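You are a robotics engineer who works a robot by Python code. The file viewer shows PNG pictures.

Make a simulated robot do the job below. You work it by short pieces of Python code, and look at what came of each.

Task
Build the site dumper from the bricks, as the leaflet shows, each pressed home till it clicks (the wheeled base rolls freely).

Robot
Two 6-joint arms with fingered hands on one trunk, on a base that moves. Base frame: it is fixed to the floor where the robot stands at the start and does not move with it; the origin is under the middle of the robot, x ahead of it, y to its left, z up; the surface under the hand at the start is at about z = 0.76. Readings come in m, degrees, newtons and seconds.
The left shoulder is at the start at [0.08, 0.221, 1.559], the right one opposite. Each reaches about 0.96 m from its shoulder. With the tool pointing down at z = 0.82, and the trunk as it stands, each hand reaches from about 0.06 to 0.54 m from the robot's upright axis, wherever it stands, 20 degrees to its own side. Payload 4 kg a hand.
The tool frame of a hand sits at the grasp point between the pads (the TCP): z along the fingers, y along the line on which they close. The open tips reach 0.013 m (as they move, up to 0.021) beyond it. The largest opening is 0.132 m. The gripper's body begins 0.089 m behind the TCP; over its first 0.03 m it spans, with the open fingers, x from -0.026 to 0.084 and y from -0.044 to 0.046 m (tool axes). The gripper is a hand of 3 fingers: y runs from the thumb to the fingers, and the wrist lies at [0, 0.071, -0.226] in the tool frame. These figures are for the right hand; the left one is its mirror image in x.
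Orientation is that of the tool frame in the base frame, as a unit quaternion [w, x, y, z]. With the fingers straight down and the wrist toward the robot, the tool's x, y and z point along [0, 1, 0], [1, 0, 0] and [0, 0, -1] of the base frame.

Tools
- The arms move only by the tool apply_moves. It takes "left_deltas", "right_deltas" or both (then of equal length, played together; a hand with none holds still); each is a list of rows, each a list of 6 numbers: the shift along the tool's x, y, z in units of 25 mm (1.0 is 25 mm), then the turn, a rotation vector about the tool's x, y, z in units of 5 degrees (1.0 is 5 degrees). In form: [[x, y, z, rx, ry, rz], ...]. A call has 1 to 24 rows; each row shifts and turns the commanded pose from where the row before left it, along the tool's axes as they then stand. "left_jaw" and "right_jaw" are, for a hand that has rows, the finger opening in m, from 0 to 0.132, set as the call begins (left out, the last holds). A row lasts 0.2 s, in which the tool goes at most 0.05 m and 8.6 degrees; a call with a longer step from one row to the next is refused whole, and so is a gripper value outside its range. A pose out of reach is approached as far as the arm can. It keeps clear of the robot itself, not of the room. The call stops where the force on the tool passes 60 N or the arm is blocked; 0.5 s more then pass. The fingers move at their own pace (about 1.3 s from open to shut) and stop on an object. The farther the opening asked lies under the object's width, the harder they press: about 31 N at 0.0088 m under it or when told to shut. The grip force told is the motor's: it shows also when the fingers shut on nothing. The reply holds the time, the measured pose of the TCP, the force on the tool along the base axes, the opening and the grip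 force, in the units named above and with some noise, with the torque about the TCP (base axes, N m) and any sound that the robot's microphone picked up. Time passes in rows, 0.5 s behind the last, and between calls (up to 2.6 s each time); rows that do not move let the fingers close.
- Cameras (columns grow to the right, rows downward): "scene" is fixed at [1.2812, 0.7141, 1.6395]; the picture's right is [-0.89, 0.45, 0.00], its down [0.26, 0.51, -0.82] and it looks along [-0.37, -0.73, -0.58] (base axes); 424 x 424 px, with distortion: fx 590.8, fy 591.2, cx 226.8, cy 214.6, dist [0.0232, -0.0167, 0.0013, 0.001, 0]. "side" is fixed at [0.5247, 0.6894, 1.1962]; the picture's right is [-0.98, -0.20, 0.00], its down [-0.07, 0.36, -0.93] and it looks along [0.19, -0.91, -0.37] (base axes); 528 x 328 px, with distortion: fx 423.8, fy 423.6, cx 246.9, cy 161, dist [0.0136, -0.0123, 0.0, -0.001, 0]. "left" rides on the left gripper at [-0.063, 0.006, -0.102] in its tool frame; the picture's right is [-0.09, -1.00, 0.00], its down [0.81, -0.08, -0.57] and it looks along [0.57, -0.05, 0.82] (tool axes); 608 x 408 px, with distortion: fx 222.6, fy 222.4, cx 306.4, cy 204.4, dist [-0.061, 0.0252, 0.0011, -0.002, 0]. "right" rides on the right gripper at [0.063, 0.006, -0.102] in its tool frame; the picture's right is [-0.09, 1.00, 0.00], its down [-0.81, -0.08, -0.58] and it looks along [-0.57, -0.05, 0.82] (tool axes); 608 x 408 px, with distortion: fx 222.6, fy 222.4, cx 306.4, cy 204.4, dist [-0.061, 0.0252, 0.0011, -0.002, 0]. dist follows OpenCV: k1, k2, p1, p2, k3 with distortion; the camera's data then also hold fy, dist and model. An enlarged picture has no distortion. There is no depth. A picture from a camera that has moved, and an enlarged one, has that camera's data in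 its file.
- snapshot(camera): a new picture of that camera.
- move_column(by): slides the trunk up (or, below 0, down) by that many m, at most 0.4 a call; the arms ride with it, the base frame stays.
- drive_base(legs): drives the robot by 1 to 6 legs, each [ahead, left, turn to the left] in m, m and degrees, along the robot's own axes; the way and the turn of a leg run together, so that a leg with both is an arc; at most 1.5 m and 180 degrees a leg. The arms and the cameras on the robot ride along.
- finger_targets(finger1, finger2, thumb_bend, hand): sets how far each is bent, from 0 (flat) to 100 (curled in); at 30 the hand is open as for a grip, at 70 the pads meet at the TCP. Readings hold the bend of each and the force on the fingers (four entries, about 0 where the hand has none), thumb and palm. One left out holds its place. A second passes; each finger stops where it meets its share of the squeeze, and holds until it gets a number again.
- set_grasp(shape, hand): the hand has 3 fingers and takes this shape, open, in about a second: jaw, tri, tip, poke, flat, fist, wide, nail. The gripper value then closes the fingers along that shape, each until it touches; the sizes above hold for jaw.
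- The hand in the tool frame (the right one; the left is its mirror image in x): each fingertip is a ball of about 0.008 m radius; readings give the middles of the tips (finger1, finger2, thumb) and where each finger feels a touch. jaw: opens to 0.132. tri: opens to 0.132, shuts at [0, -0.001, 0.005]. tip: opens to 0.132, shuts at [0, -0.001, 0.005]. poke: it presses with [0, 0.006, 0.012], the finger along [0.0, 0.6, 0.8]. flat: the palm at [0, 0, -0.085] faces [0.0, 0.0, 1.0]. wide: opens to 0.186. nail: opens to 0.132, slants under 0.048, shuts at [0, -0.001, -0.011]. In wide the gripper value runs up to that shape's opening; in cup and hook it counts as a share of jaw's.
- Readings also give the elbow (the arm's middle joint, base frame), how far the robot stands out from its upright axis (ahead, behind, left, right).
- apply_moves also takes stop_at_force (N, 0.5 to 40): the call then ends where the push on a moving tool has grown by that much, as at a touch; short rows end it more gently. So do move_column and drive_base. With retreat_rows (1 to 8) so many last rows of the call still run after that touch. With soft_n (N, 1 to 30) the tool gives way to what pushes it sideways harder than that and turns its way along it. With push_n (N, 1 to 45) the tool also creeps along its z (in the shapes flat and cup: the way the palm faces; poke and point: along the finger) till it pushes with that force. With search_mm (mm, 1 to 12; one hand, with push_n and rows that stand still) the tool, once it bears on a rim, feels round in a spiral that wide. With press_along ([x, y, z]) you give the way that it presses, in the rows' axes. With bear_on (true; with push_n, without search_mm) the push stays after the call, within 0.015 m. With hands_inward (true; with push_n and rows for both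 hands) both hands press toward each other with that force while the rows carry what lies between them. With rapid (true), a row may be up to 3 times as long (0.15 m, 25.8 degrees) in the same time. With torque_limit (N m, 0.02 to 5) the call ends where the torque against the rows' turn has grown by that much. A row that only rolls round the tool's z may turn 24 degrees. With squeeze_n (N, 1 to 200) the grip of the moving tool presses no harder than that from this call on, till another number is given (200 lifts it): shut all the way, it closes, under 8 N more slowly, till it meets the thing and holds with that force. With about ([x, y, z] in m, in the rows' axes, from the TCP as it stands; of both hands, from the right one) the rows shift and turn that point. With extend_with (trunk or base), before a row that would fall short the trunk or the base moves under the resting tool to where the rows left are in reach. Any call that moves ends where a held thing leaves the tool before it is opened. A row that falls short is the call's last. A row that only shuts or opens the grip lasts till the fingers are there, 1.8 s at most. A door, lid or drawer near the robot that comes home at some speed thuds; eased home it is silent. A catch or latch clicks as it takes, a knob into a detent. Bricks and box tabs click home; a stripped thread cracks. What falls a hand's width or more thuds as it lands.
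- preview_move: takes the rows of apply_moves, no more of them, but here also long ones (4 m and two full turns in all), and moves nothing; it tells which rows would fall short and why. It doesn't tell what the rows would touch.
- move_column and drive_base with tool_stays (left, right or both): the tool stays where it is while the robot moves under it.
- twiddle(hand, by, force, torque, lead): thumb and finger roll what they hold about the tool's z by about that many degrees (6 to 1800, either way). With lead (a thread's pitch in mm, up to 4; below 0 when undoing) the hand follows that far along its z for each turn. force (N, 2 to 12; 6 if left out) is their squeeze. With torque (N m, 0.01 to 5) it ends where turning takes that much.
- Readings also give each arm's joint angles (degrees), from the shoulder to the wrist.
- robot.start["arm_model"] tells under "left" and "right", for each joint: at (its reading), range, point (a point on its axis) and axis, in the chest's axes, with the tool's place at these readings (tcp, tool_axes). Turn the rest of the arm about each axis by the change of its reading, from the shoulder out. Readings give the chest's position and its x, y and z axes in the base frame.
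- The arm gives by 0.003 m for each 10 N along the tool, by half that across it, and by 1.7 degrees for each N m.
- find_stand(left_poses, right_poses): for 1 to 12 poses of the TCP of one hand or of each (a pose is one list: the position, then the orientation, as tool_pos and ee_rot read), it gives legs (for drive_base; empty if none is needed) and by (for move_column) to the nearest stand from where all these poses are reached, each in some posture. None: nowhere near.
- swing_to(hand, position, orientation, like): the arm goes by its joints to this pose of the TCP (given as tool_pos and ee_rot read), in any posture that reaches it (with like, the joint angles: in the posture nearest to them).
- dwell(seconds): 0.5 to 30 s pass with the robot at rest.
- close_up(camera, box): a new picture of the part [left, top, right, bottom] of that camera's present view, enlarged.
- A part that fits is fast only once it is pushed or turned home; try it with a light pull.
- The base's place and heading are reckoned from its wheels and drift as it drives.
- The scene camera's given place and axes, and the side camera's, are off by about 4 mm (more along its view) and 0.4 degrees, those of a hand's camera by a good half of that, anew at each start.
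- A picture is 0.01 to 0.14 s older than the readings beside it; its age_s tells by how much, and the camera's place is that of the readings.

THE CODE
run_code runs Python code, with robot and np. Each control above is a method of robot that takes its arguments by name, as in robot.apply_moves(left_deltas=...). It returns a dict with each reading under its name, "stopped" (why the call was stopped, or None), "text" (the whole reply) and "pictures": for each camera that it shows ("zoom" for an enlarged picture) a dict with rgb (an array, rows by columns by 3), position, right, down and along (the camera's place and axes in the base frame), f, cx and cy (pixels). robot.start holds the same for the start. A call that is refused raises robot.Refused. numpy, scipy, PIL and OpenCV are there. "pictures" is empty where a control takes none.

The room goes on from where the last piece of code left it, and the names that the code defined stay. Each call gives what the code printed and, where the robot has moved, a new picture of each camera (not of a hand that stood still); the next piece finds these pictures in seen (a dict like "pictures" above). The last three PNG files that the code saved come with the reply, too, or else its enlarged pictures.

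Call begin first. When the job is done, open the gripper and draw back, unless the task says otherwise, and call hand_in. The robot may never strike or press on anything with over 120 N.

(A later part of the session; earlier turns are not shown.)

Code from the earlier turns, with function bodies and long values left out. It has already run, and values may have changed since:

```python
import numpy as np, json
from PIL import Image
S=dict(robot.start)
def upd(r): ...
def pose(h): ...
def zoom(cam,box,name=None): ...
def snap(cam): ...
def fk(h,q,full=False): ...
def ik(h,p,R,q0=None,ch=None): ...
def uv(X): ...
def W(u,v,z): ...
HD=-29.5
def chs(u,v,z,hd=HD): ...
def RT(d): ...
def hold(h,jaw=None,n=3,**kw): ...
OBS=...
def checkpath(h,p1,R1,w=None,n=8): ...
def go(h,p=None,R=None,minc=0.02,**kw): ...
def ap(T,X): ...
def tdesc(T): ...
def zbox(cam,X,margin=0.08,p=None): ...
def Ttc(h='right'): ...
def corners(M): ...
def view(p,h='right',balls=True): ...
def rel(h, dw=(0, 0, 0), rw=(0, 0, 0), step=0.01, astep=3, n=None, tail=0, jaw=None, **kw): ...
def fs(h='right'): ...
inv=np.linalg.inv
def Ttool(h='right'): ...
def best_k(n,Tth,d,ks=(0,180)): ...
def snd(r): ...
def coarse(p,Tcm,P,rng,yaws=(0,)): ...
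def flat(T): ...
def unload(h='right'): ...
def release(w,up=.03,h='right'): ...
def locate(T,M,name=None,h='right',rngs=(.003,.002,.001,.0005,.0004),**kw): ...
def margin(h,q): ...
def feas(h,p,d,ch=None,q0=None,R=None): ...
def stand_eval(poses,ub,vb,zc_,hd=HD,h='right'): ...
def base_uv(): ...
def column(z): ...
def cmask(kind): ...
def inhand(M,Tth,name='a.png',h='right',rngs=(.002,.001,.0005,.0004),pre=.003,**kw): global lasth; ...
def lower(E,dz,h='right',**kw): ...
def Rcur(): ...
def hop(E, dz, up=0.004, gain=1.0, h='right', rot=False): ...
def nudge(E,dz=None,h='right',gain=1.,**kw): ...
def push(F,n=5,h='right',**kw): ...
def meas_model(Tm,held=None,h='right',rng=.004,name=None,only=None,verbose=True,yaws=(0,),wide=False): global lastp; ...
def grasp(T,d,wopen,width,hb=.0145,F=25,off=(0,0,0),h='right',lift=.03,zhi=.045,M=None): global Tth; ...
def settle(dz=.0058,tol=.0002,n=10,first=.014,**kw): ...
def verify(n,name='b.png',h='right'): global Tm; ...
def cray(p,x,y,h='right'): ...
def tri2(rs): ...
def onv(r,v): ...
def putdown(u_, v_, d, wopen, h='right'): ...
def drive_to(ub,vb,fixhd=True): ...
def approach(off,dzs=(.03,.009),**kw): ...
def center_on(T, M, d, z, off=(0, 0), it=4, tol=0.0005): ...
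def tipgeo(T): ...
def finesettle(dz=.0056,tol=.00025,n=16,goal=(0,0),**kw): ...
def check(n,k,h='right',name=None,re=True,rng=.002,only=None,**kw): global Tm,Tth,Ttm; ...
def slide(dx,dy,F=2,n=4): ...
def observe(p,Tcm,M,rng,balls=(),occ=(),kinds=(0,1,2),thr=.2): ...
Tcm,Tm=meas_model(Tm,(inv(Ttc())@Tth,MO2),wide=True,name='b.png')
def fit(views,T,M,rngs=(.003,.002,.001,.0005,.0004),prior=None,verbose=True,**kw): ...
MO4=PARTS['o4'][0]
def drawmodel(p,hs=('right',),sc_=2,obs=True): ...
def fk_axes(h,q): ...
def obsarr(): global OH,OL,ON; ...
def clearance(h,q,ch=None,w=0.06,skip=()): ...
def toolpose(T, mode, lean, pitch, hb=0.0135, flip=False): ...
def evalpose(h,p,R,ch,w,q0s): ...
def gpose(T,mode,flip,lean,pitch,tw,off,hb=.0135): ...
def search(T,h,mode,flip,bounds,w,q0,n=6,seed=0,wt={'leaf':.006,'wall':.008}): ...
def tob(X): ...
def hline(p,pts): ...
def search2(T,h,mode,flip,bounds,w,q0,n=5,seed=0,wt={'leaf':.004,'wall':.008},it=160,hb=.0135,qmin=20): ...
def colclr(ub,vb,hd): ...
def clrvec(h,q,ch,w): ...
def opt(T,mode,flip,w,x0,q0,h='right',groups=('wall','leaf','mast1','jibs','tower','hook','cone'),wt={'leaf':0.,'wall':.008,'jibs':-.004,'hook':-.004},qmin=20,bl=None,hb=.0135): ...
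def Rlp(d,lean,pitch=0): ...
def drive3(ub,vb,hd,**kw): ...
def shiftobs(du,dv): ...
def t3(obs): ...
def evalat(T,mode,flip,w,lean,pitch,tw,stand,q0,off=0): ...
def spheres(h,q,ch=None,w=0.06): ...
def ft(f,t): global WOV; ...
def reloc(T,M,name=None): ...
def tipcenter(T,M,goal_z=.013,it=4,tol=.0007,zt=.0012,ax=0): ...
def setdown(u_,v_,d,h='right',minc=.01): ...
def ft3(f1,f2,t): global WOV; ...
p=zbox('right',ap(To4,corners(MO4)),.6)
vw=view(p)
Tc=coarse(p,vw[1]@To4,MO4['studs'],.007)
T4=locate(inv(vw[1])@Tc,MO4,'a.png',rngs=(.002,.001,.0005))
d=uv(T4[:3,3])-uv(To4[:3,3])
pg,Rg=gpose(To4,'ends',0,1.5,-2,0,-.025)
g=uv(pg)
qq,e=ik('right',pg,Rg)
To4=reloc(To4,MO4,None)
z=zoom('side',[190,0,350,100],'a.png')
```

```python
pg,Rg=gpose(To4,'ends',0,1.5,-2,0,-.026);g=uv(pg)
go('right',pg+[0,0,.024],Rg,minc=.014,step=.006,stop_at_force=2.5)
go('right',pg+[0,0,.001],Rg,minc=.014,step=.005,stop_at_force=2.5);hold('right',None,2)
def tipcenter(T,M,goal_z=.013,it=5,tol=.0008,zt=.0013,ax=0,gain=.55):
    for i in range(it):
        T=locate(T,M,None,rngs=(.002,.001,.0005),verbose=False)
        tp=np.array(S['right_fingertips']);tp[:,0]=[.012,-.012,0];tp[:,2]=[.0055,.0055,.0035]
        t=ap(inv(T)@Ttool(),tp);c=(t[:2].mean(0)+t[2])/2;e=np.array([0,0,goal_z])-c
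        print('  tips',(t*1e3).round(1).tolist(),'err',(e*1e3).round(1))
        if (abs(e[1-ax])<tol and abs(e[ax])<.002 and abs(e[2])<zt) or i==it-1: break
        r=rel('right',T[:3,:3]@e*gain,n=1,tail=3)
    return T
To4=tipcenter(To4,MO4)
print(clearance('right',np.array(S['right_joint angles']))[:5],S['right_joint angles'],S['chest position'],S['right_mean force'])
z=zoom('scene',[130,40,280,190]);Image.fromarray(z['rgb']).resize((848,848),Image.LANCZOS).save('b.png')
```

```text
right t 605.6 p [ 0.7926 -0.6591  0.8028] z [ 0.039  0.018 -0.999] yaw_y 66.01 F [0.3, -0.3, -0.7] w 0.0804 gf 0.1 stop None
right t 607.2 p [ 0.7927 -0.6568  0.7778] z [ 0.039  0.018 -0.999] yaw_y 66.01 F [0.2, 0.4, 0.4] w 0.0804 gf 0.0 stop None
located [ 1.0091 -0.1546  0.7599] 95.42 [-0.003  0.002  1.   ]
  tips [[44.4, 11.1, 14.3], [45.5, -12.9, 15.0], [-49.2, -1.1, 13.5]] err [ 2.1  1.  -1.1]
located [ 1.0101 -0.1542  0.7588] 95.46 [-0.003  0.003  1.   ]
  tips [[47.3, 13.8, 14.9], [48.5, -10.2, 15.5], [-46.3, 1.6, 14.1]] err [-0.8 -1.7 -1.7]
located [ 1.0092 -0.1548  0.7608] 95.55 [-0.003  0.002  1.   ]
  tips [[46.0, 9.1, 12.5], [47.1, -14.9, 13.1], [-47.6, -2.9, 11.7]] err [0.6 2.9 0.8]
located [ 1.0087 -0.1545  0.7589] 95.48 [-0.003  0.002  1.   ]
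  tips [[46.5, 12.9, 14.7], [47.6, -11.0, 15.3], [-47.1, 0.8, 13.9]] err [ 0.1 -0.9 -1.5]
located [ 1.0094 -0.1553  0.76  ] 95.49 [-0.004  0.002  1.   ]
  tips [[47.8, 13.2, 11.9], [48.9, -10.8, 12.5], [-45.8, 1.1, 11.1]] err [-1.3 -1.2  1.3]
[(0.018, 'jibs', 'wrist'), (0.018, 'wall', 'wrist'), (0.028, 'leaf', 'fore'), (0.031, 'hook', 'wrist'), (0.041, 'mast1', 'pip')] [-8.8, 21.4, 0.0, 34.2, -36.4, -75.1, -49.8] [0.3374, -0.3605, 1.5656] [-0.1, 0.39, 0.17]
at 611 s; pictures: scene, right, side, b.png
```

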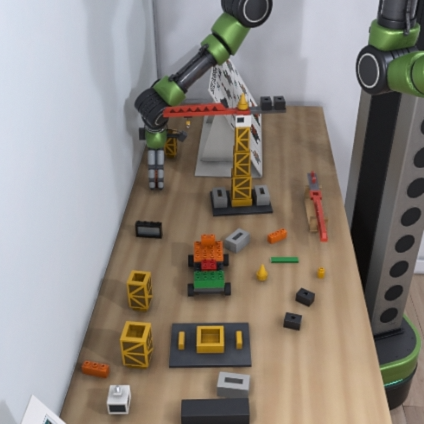

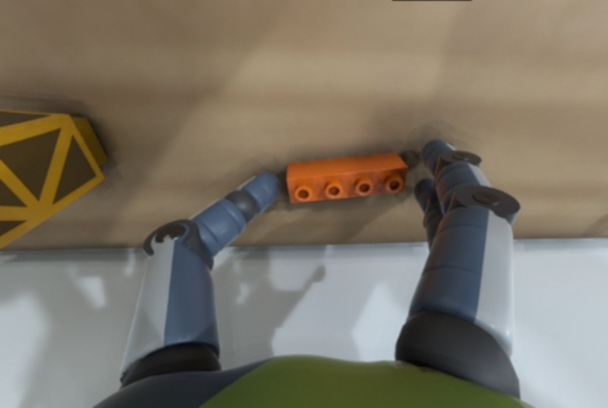

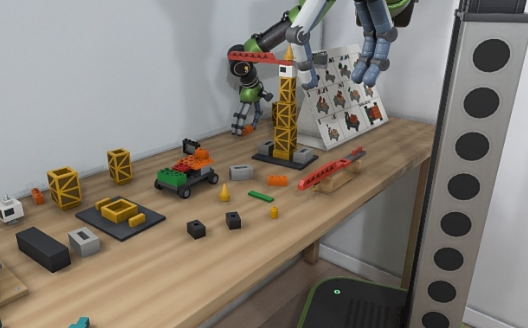

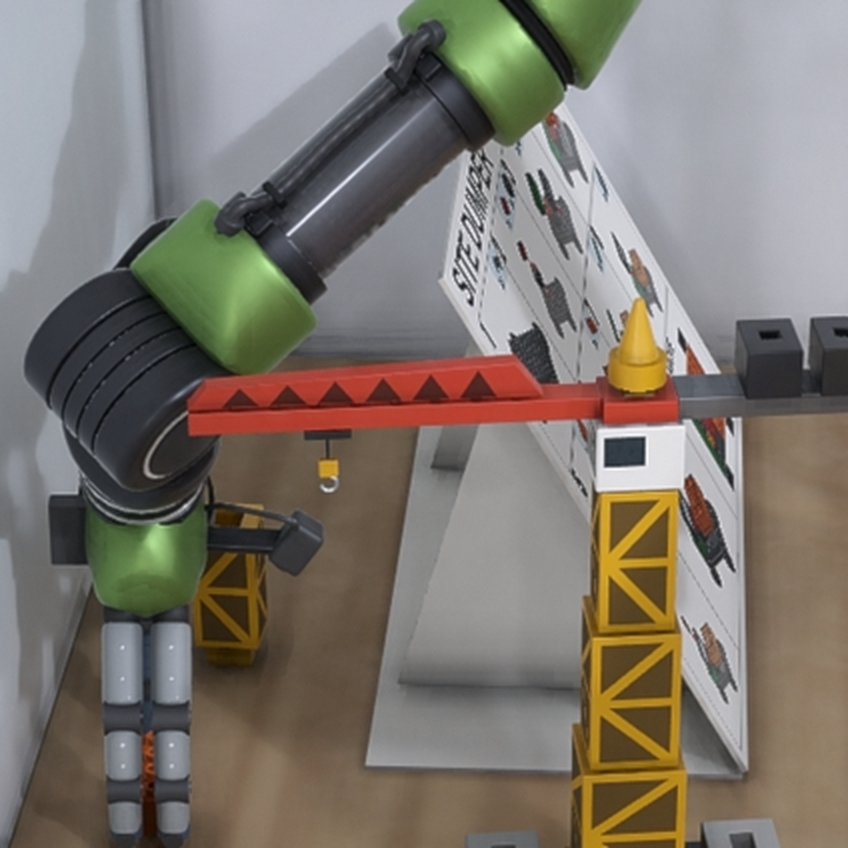

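```python
Tth=inv(Ttool())@To4
f_,t_=36.5,65.2
ft(f_,t_)
for i in range(8):
    f_+=.6;t_+=.5;ft(f_,t_);ff=S['right_finger forces']
    if ff[4]>4.5: break
Tth=inhand(MO4,Tth,'a.png');tipgeo(Tth);fs()
```

```text
bend [35.0, 35.0, 65.0] tips [[12.5, 65.0, 5.3], [-12.0, 64.6, 5.6], [0.3, -17.4, 3.4]] ff [0.1, 0.0, 0.0, 0.0, 0.0, 0.0] []
bend [37.0, 37.0, 65.0] tips [[12.1, 64.0, 4.8], [-12.2, 62.1, 4.6], [0.3, -17.4, 3.4]] ff [0.1, 0.1, 0.0, 0.0, 0.0, 0.0] []
bend [37.0, 37.0, 66.0] tips [[12.1, 64.0, 4.8], [-11.7, 63.1, 5.5], [-0.1, -15.0, 4.4]] ff [0.6, 0.3, 0.1, 0.1, 0.9, 0.0] []
bend [37.0, 38.0, 68.0] tips [[11.9, 62.0, 5.9], [-11.6, 61.8, 4.7], [-0.4, -14.9, 5.0]] ff [1.5, 0.8, 0.0, 0.0, 3.0, 0.0] []
bend [37.0, 38.0, 69.0] tips [[11.2, 62.8, 5.3], [-11.6, 61.8, 4.7], [-0.5, -15.1, 6.0]] ff [1.8, 0.6, 0.0, 0.0, 3.8, 0.0] []
bend [38.0, 39.0, 67.0] tips [[11.9, 60.5, 5.0], [-11.9, 59.3, 4.5], [0.5, -16.8, 4.7]] ff [1.6, 0.2, 0.0, 0.0, 1.4, 0.0] []
bend [39.0, 40.0, 66.0] tips [[12.1, 59.9, 4.2], [-11.9, 58.3, 4.5], [-0.5, -16.2, 5.0]] ff [3.6, 0.6, 0.0, 0.1, 3.9, 0.1] []
bend [36.0, 40.0, 69.0] tips [[13.0, 64.5, 4.7], [-12.3, 57.7, 4.6], [-0.2, -10.8, 4.5]] ff [6.4, 1.0, 0.1, 0.0, 6.8, 0.1] []
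 fit: edges [171] studs [4] inl 0.96 grow -0.01
in hand mm [ 0.37 27.21 15.47] z axis [ 0.004  0.052 -0.999] x axis [0.05  0.997 0.052]
 tips in part frame [[37.3, 10.7, 12.7], [29.2, -14.2, 12.4], [-38.5, 1.3, 9.0]]
  F [-0.2, -0.8, -1.0] M [0.01, -0.02, 0.0] w 0.0611 gf 7.1 ff [6.4, 1.0, 0.1, 0.0, 6.8, 0.1] tips [[0.013, 0.0645, 0.0047], [-0.0123, 0.0577, 0.0046], [-0.0002, -0.0108, 0.0045]] uv [ 1.0109 -0.1794  0.7757]
at 621 s; pictures: scene, right, side, a.png
```

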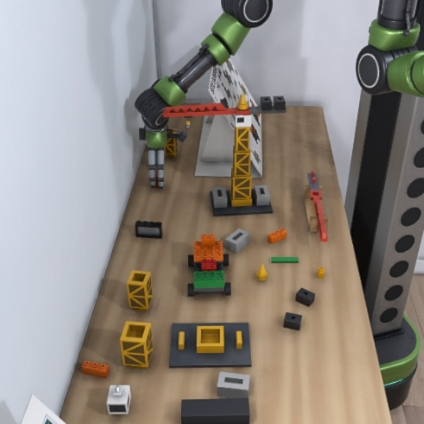

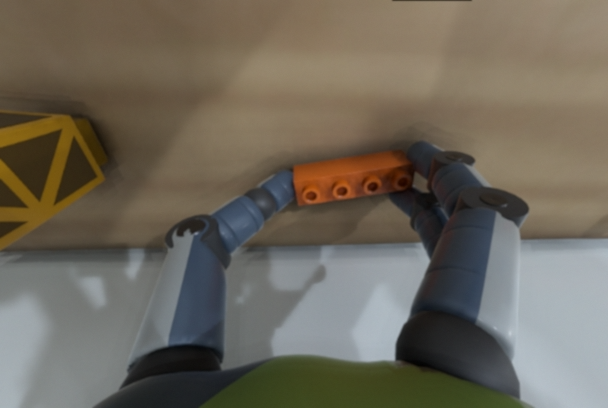

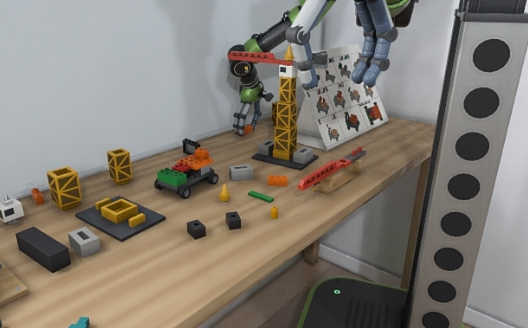

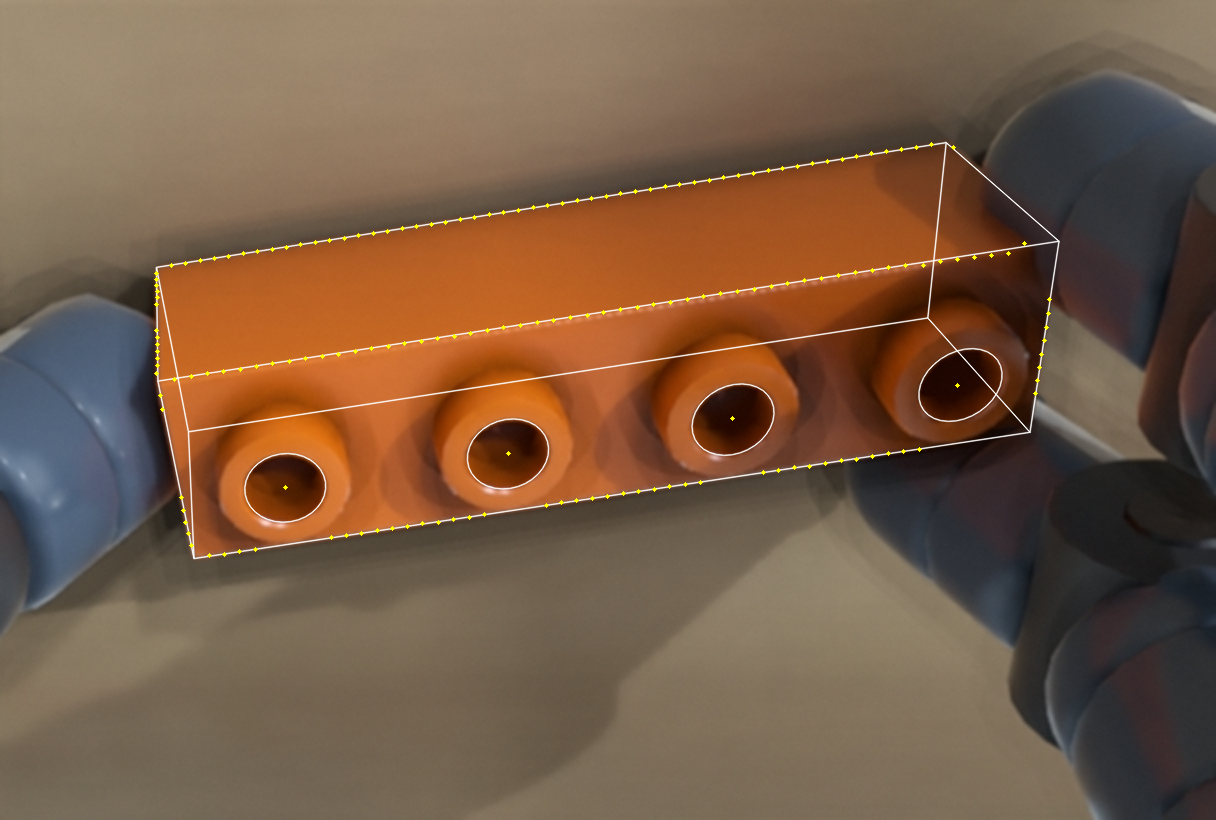

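```python
p0,R0=pose('right')
go('right',p0+W(0,-.004,.012),Rg,minc=.012,step=.004);Tth=inhand(MO4,Tth,None);fs()
upd(robot.dwell(seconds=4));T2=inhand(MO4,Tth,'a.png');fs();tipgeo(T2)
print('moved in hand mm',np.linalg.norm(T2[:3,3]-Tth[:3,3])*1e3);Tth=T2
```

```text
right t 621.9 p [ 0.7899 -0.6594  0.789 ] z [ 0.039  0.018 -0.999] yaw_y 66.12 F [-1.0, 0.7, -1.0] w 0.0611 gf 6.9 stop None
 fit: edges [175] studs [4] inl 0.96 grow -0.02
in hand mm [ 0.46 27.34 15.34] z axis [ 0.001  0.055 -0.998] x axis [0.051 0.997 0.055]
  F [-1.0, 0.7, -1.0] M [-0.01, -0.02, 0.0] w 0.0611 gf 6.9 ff [6.4, 1.0, 0.1, 0.0, 6.9, 0.0] tips [[0.013, 0.0645, 0.0047], [-0.0123, 0.0577, 0.0046], [-0.0002, -0.0108, 0.0045]] uv [ 1.0116 -0.185   0.789 ]
 fit: edges [174] studs [4] inl 0.96 grow -0.02
in hand mm [ 0.47 27.33 15.33] z axis [ 0.001  0.055 -0.999] x axis [0.052 0.997 0.055]
  F [-1.1, 0.1, 0.0] M [-0.06, 0.0, 0.02] w 0.0611 gf 7.5 ff [6.4, 1.1, 0.1, 0.0, 6.8, 0.0] tips [[0.013, 0.0645, 0.0047], [-0.0123, 0.0577, 0.0046], [-0.0002, -0.0108, 0.0045]] uv [ 1.0116 -0.1852  0.789 ]
 tips in part frame [[37.1, 10.6, 12.7], [29.0, -14.3, 12.4], [-38.7, 1.3, 8.7]]
moved in hand mm 0.020647479915078242
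at 626 s; pictures: scene, right, side, a.png
```

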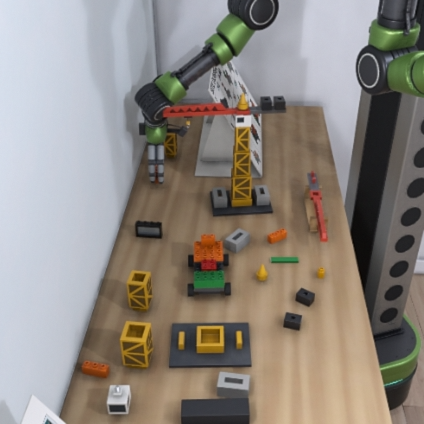

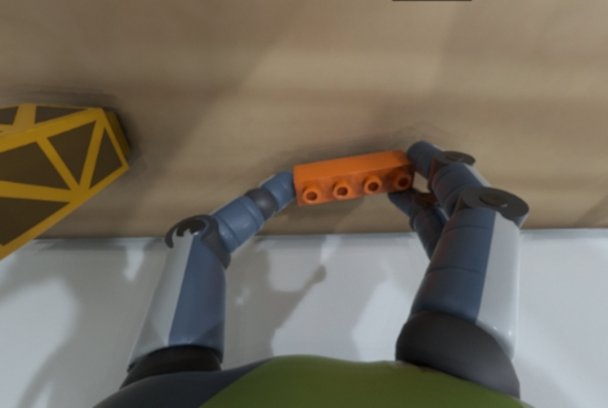

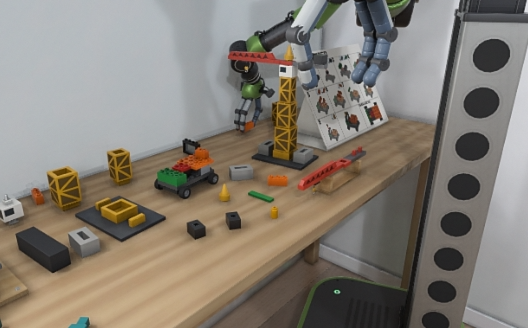

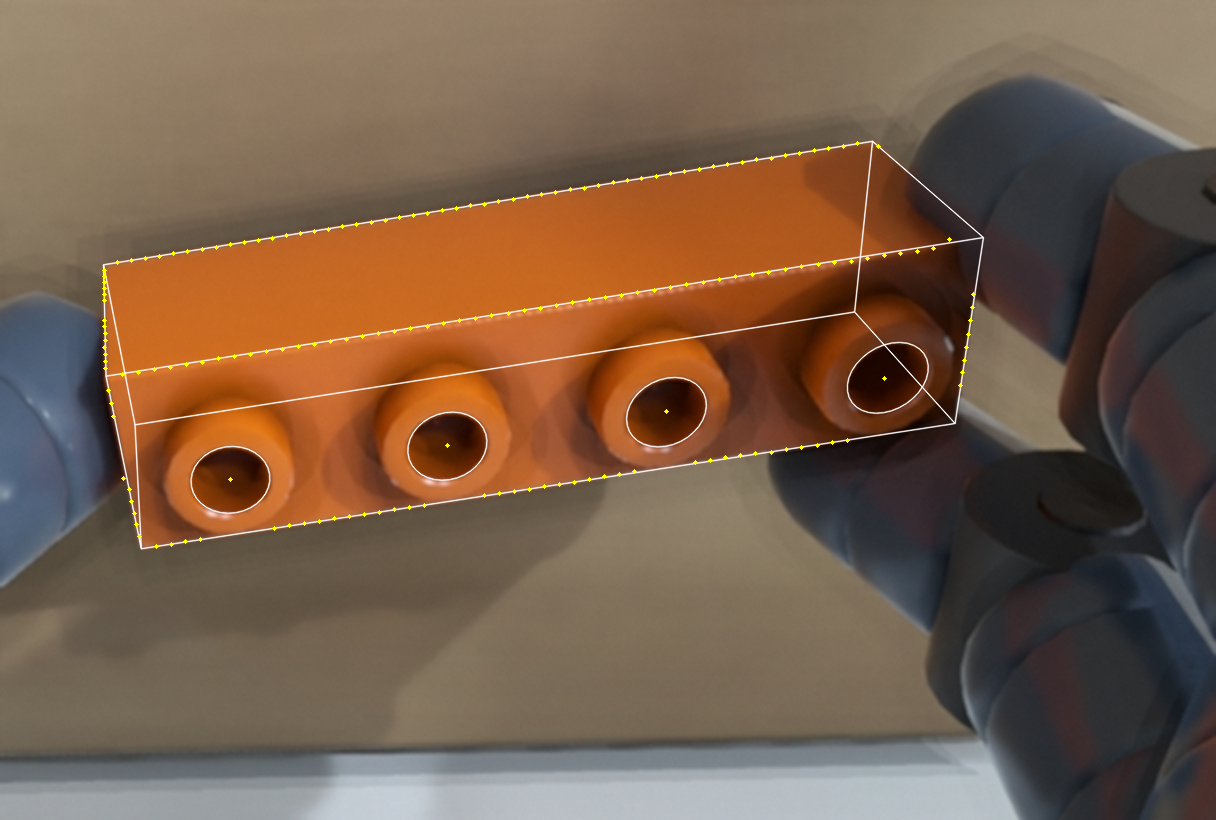

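```python
go('right',W(g[0],g[1]-.014,.825),Rg,minc=.014,step=.008)
go('right',W(g[0],g[1]-.022,.89),Rg,minc=.018,step=.012)
go('right',W(.997,-.215,.97),Rlp(98,7),minc=.02,step=.02)
column(1.578)
go('right',W(.985,-.24,1.09),Rlp(98,17),minc=.028,step=.02)
go('right',W(.975,-.30,1.175),Rlp(96,24),minc=.035,step=.02)
Tth=inhand(MO4,Tth,None);fs()
q1=np.array(S['right_joint angles']);(u0,v0),h0=base_uv();zc_=S['chest position'][2]
ok=True
for t in np.linspace(0,1,8):
    ch=chs(u0+(.284-u0)*t,v0+(.29-v0)*t,zc_,h0);c,C=ch;pp,RR=fk('right',q1);cl=clearance('right',q1,ch,.06);ok&=cl[0][0]>.06
    print(round(t,2),uv(C@pp+c),cl[:2])
if ok: drive3(.284,.29,h0)
```

```text
right t 627.5 p [ 0.786  -0.6668  0.8245] z [ 0.041  0.02  -0.999] yaw_y 66.02 F [-0.1, 0.0, 0.1] w 0.0611 gf 7.2 stop None
right t 629.2 p [ 0.7815 -0.675   0.8906] z [ 0.038  0.014 -0.999] yaw_y 65.9 F [0.0, 0.2, 0.2] w 0.0611 gf 7.3 stop None
right t 630.8 p [ 0.7623 -0.6779  0.9682] z [ 0.105 -0.059 -0.993] yaw_y 68.23 F [0.6, -0.9, 0.2] w 0.0611 gf 6.9 stop None
column None 1.5748
right t 633.4 p [ 0.7392 -0.69    1.0897] z [ 0.259 -0.144 -0.955] yaw_y 68.2 F [0.2, 0.4, 0.2] w 0.0611 gf 7.2 stop None
right t 635.1 p [ 0.6998 -0.7432  1.1725] z [ 0.354 -0.201 -0.913] yaw_y 66.22 F [0.0, -0.3, -0.5] w 0.0611 gf 6.5 stop None
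 fit: edges [169] studs [4] inl 0.97 grow -0.09
in hand mm [ 0.42 27.4  15.33] z axis [-0.001  0.049 -0.999] x axis [0.055 0.997 0.049]
  F [0.0, -0.3, -0.5] M [0.0, 0.0, 0.0] w 0.0611 gf 6.5 ff [6.4, 0.9, 0.0, 0.0, 6.6, 0.1] tips [[0.013, 0.0645, 0.0047], [-0.0123, 0.0577, 0.0046], [-0.0002, -0.0108, 0.0045]] uv [ 0.9745 -0.3023  1.1725]
0.0 [ 0.9702 -0.3059  1.175 ] [(0.095, 'wall', 'tip'), (0.149, 'leaf', 'tip')]
0.14 [ 0.9437 -0.2429  1.175 ] [(0.122, 'wall', 'tip'), (0.137, 'leaf', 'tip')]
0.29 [ 0.9171 -0.1798  1.175 ] [(0.121, 'jibs', 'tip'), (0.137, 'cone', 'dip')]
0.43 [ 0.8906 -0.1167  1.175 ] [(0.105, 'jibs', 'tip'), (0.114, 'cone', 'tip')]
0.57 [ 0.8641 -0.0536  1.175 ] [(0.11, 'cone', 'tip'), (0.111, 'jibs', 'tip')]
0.71 [0.8376 0.0094 1.175 ] [(0.108, 'cone', 'tip'), (0.117, 'jibs', 'tip')]
0.86 [0.8111 0.0725 1.175 ] [(0.137, 'cone', 'tip'), (0.147, 'jibs', 'tip')]
1.0 [0.7846 0.1356 1.175 ] [(0.182, 'cone', 'pip'), (0.195, 'jibs', 'tip')]
drove None (array([0.2819, 0.3037]), -9.2) [] hand [0.7857 0.1464 1.1732]
at 638 s; pictures: scene, right, left, side, 1192_zoom.png
```

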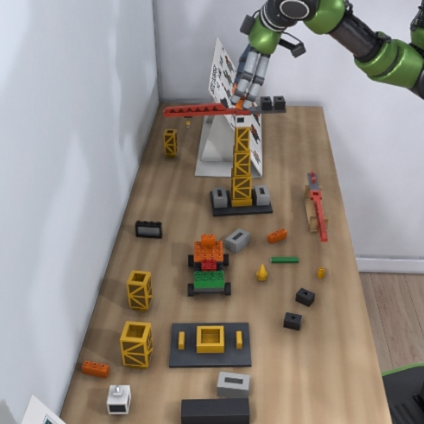

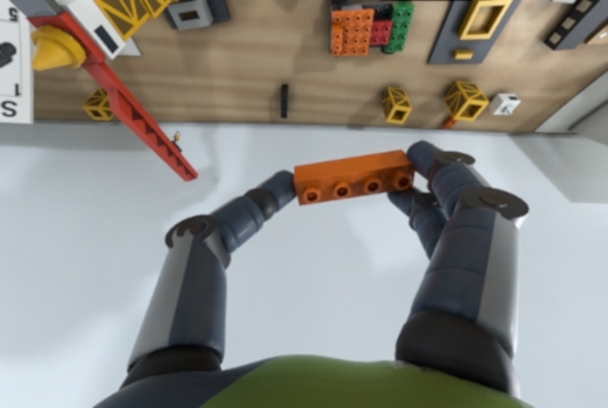

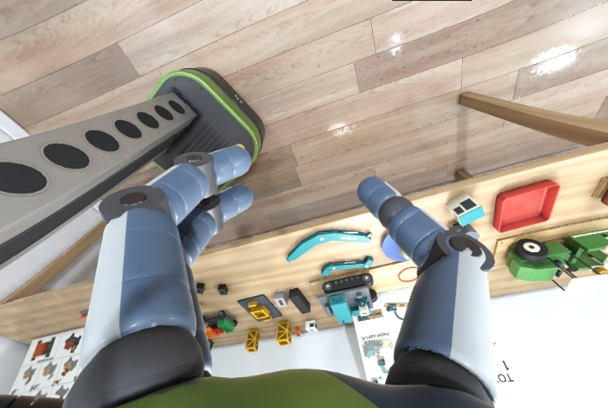

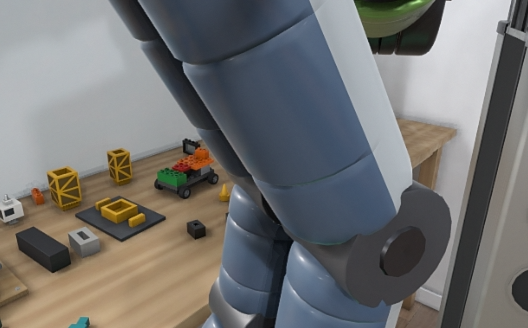

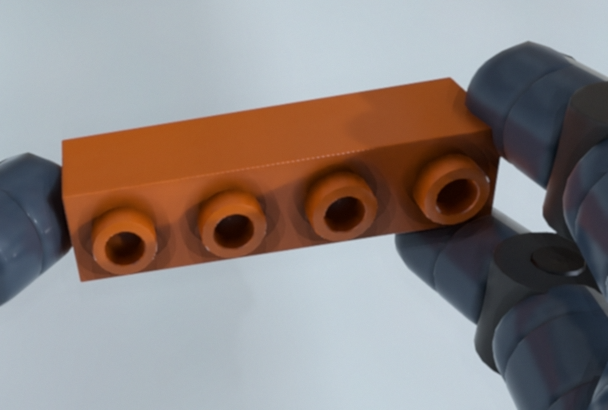

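```python
go('right',W(.86,.15,.98),Rlp(95,5),minc=.04)
drive3(.284,.257,HD,tool_stays='right')
go('right',W(.88,.12,.90),RT(95),minc=.035)
r=upd(robot.move_column(by=float(1.46-S['chest position'][2]),tool_stays='right'));print(r['stopped'],S['chest position'],uv(pose('right')[0]),S['right_joint angles'])
hold('right',None,2)
Tth=inhand(MO4,Tth,None)
Tm_old=Tm.copy();Tcm,Tm=meas_model(Tm,(inv(Ttc())@Tth,MO4),wide=True,name='b.png');print('dumper shift',uv(Tm[:3,3])-uv(Tm_old[:3,3]))
pA=snap('right');Image.fromarray(pA['rgb']).resize((1216,816),Image.LANCZOS).save('c.png')
```

```text
right t 640.3 p [ 0.8233 -0.2908  0.9814] z [ 0.073 -0.042 -0.996] yaw_y 65.83 F [0.5, 0.4, -0.2] w 0.0611 gf 6.9 stop None
turned None
drove None (array([0.2808, 0.2529]), -29.5) [] hand [0.8589 0.1493 0.9804]
right t 647.5 p [ 0.8226 -0.329   0.9005] z [-0.001  0.004 -1.   ] yaw_y 65.65 F [-0.7, -0.3, 0.3] w 0.061 gf 7.1 stop None
None [0.3751, 0.0843, 1.4617] [0.8776 0.1178 0.9011] [-16.5, 23.8, 0.0, 71.6, -39.8, -101.4, -84.7]
 fit: edges [172] studs [4] inl 0.98 grow -0.07
in hand mm [ 0.35 27.4  15.13] z axis [ 0.001  0.054 -0.999] x axis [0.054 0.997 0.054]
 wide search: shift mm [2. 3. 0.] yaw 0 score 5.06 vs 3.73
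 model: studs 23 / 24 err 0.19 0.56 [0.843  0.2548 0.7929] -85.67 [-0.001  0.001  1.   ] 
dumper shift [ 0.0035 -0.0027  0.0012]
at 650 s; pictures: scene, right, left, side, b.png, c.png
```

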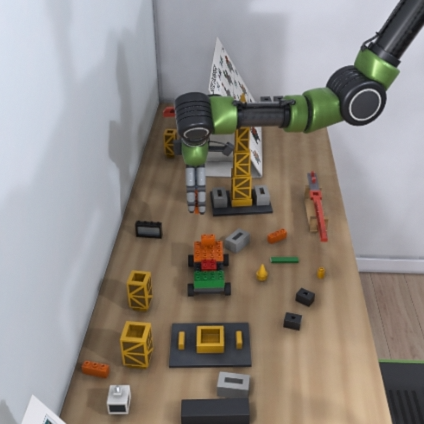

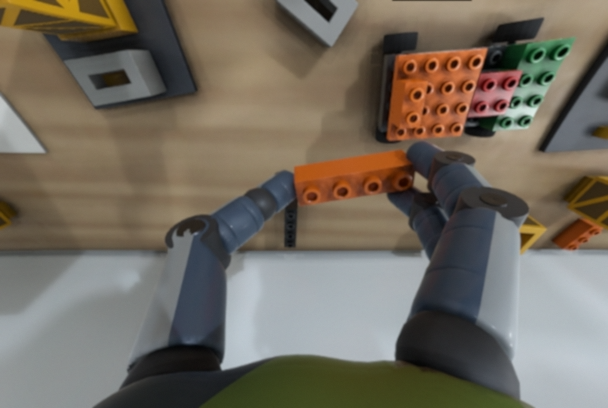

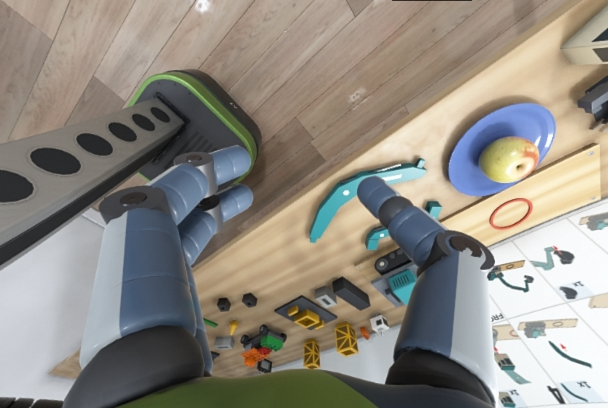

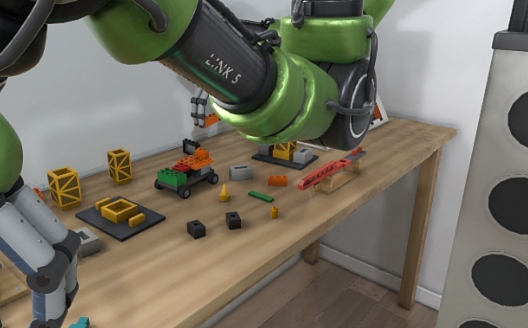

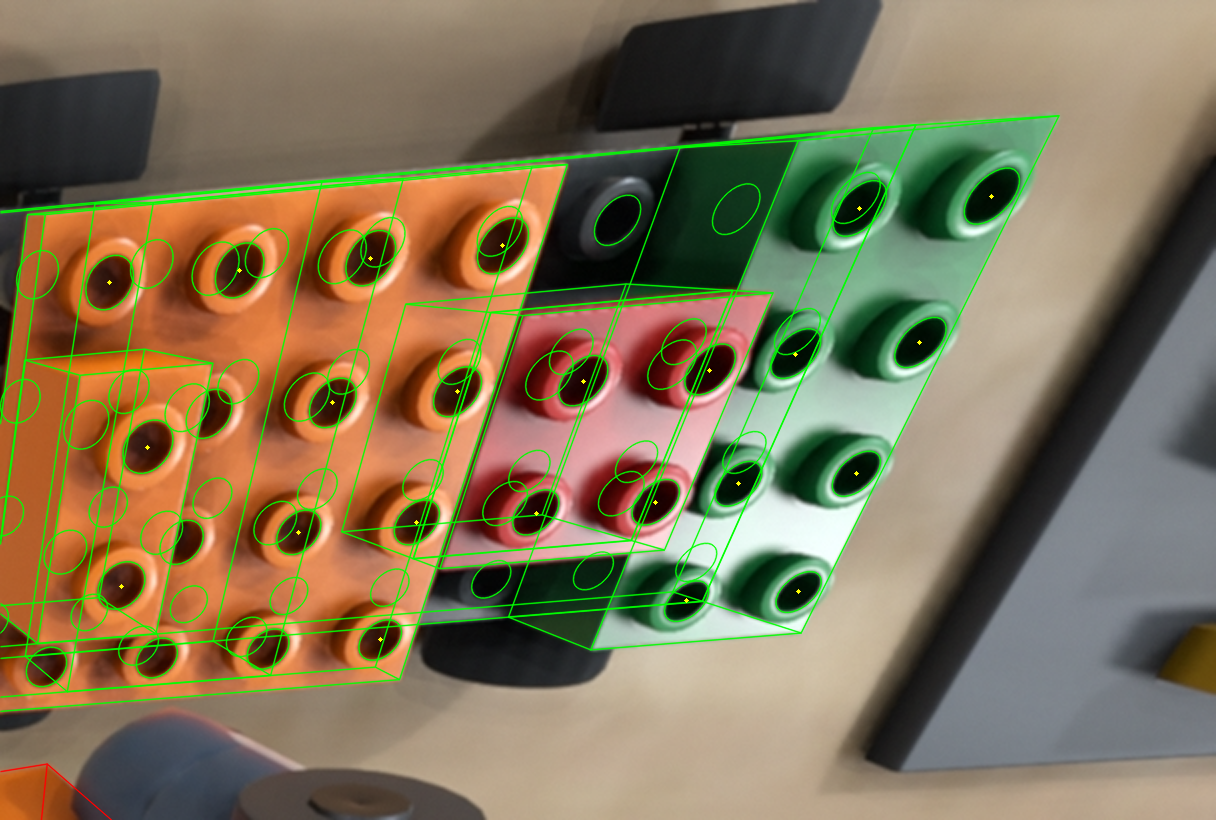

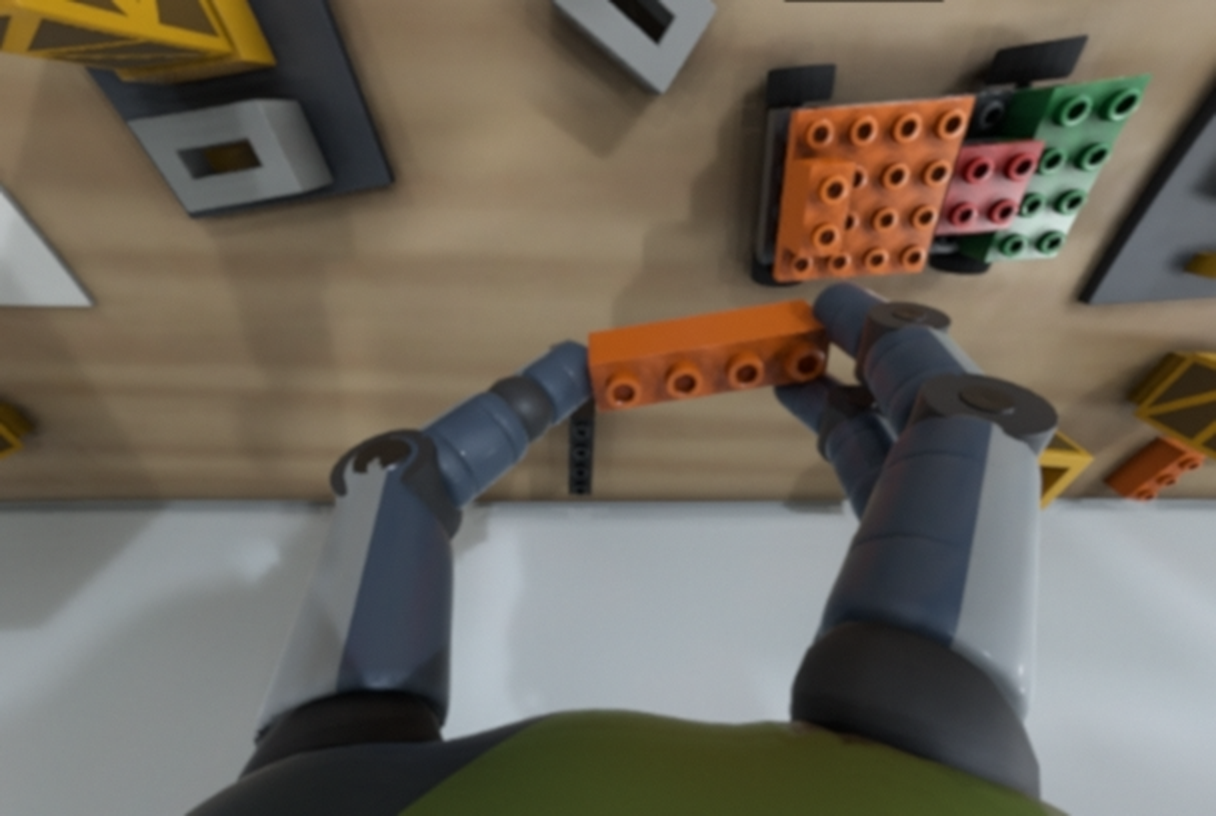

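```python
OBS['cw1']=([.76,.10,.76],[.825,.16,.785]);obsarr()
go('right',W(.90,.08,.86),RT(152),minc=.02)
To4=setdown(.888,.078,152,minc=.008)
ft3(38,38,67);ft3(33,33,62)
rel('right',[0,0,.05],step=.01);WOV=None
hold('right',.06,2)
To4=reloc(To4,MO4,'a.png')
```

```text
right t 652.7 p [ 0.824  -0.3744  0.8601] z [ 0.006 -0.005 -1.   ] yaw_y 122.3 F [-0.3, -0.1, 0.5] w 0.061 gf 7.0 stop None
right t 654.0 p [ 0.8243 -0.3896  0.805 ] z [-0.031  0.047 -0.998] yaw_y 122.77 F [-0.2, 0.5, 0.2] w 0.061 gf 6.5 stop None
right t 655.1 p [ 0.8264 -0.3946  0.7863] z [-0.036  0.039 -0.999] yaw_y 122.29 F [0.2, -0.2, -0.8] w 0.061 gf 7.0 stop None
STOPPED stopped in row 9 (right hand): the force on the tool changed by as much as was asked; the commanded pose now lies on the row's line, as far along as the tool got
set down (array([0.8905, 0.0759, 0.7628]), np.float64(155.0), array([0.001, 0.004, 1.   ]))
  F [0.0, -0.4, 2.7] M [-0.07, -0.09, 0.0] w 0.0621 gf 4.0 ff [2.9, 0.0, 0.1, 0.0, 6.2, 0.1] tips [[0.0122, 0.0596, 0.0065], [-0.0122, 0.0608, 0.0042], [-0.0003, -0.0166, 0.0049]] uv [0.9155 0.0631 0.7765]
bend [37.0, 38.0, 66.0] tips [[11.4, 62.7, 5.3], [-12.5, 61.3, 5.2], [0.5, -13.4, 2.9]] ff [4.1, 0.4, 0.0, 0.0, 4.1, 0.0] F [0.4, 0.7, -0.1] []
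bend [33.0, 33.0, 62.0] tips [[11.9, 68.6, 5.1], [-12.2, 68.4, 4.8], [0.2, -22.0, 4.0]] ff [0.0, 0.0, 0.0, 0.0, 2.6, 0.0] F [0.0, 0.4, 2.7] []
 fit: edges [196] studs [3] inl 1.0 grow -0.05
located [0.8931 0.0748 0.761 ] 154.53 [-0.002 -0.     1.   ]
at 663 s; pictures: scene, right, side, a.png
```

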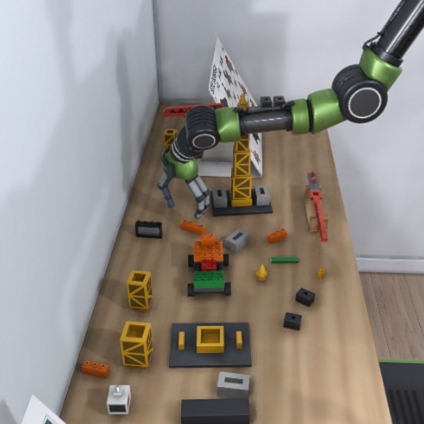

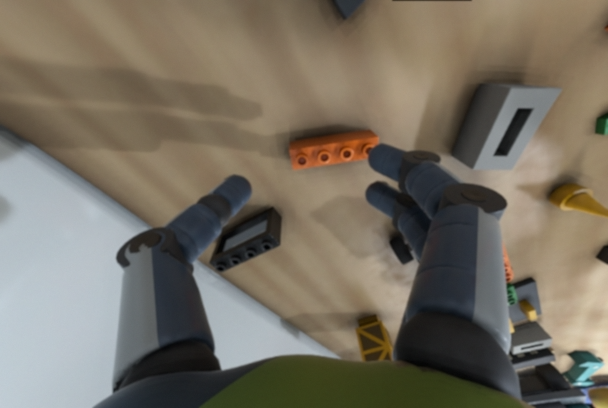

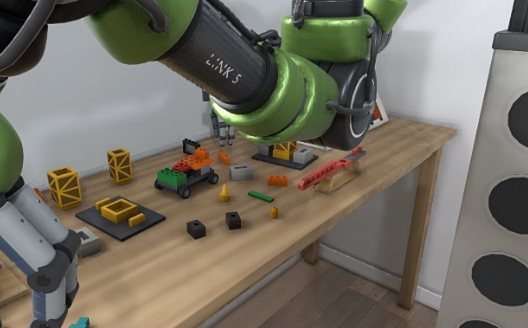

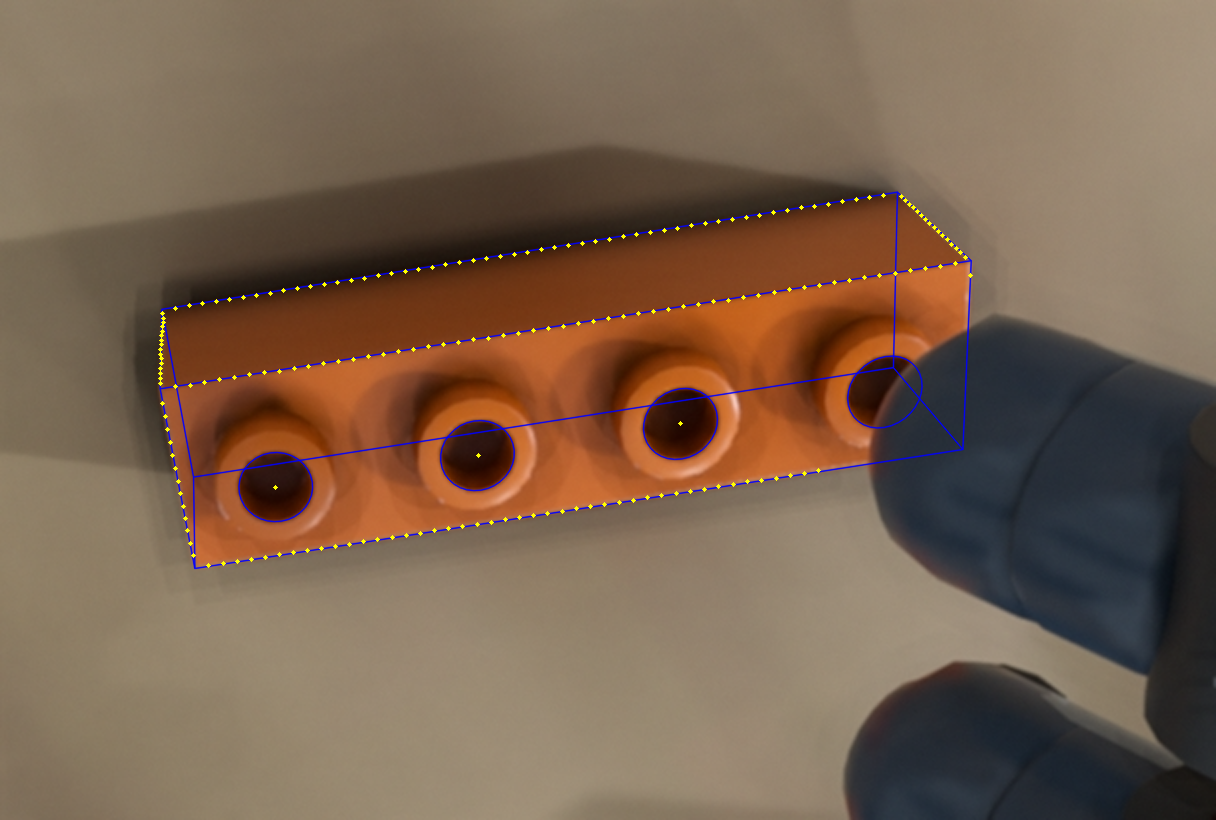

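```python
c=uv(To4[:3,3]);dg=64.5
go('right',W(c[0],c[1]+.01,.85),RT(110),jaw=.04,minc=.015)
go('right',W(c[0],c[1],.82),RT(dg),jaw=.04,minc=.012);hold('right',None,2)
To4=reloc(To4,MO4,'b.png');print(checkpath('right',W(c[0],c[1],.78),RT(dg),w=.036))
grasp(To4,tdesc(To4)[1]%180-90,.036,.016,hb=.0158,F=25,M=MO4);tipgeo(Tth)
```

```text
right t 664.5 p [ 0.8173 -0.3662  0.8513] z [ 0.002 -0.002 -1.   ] yaw_y 80.6 F [0.5, -0.3, 0.4] w 0.0397 gf 0.1 stop None
right t 666.5 p [ 0.8149 -0.3749  0.8187] z [-0.005  0.003 -1.   ] yaw_y 34.97 F [0.1, 0.2, -0.5] w 0.0397 gf 0.0 stop None
 fit: edges [159] studs [4] inl 0.99 grow 0.03
located [0.8929 0.0763 0.7593] 154.54 [-0.002  0.     1.   ]
((0.023, 'cranefoot', 'pip'), 0.0065468499105581215, array([-10.0259,  45.3164,   0.    ,  12.1163, -31.5796, -83.0812, -43.2581]))
  F [-0.1, -0.2, 0.5] M [0.0, 0.03, 0.01] w 0.0353 gf 0.1 ff [0.0, 0.1, 0.0, 0.0, 0.1, 0.1] tips [[0.011, 0.0252, 0.0061], [-0.012, 0.0254, 0.0056], [0.0001, -0.0269, 0.0042]] uv [0.8917 0.0766 0.7909]
  F [-0.4, 0.9, 3.2] M [0.03, -0.03, -0.01] w 0.0035 gf 1.2 ff [3.2, 0.1, 0.1, 0.0, 1.2, 0.0] tips [[0.0114, 0.0076, 0.0048], [-0.0119, 0.0089, 0.0041], [-0.0002, -0.0105, 0.0033]] uv [0.8929 0.0777 0.7915]
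[]
STOPPED stopped in row 4 (right hand): the held thing left the tool; the commanded pose is now the measured one
  F [-0.3, -0.4, -0.7] M [0.03, 0.02, 0.01] w 0.0038 gf 0.0 ff [0.1, 0.0, 0.0, 0.0, 0.0, 0.1] tips [[0.012, 0.0105, 0.0051], [-0.0124, 0.0106, 0.0053], [0.0004, -0.0109, 0.0033]] uv [0.8929 0.0755 0.8003]
['stopped in row 4 (right hand): the held thing left the tool; the commanded pose is now the measured one']
 fit: edges [81] studs [2] inl 0.99 grow -0.01
in hand mm [-1.27 -1.75 41.61] z axis [ 0.009 -0.003 -1.   ] x axis [ 1.    -0.023  0.009]
 tips in part frame [[12.7, -12.7, 36.6], [-11.7, -12.2, 36.2], [1.5, 9.0, 38.4]]
at 675 s; pictures: scene, right, side, b.png, a.png
```

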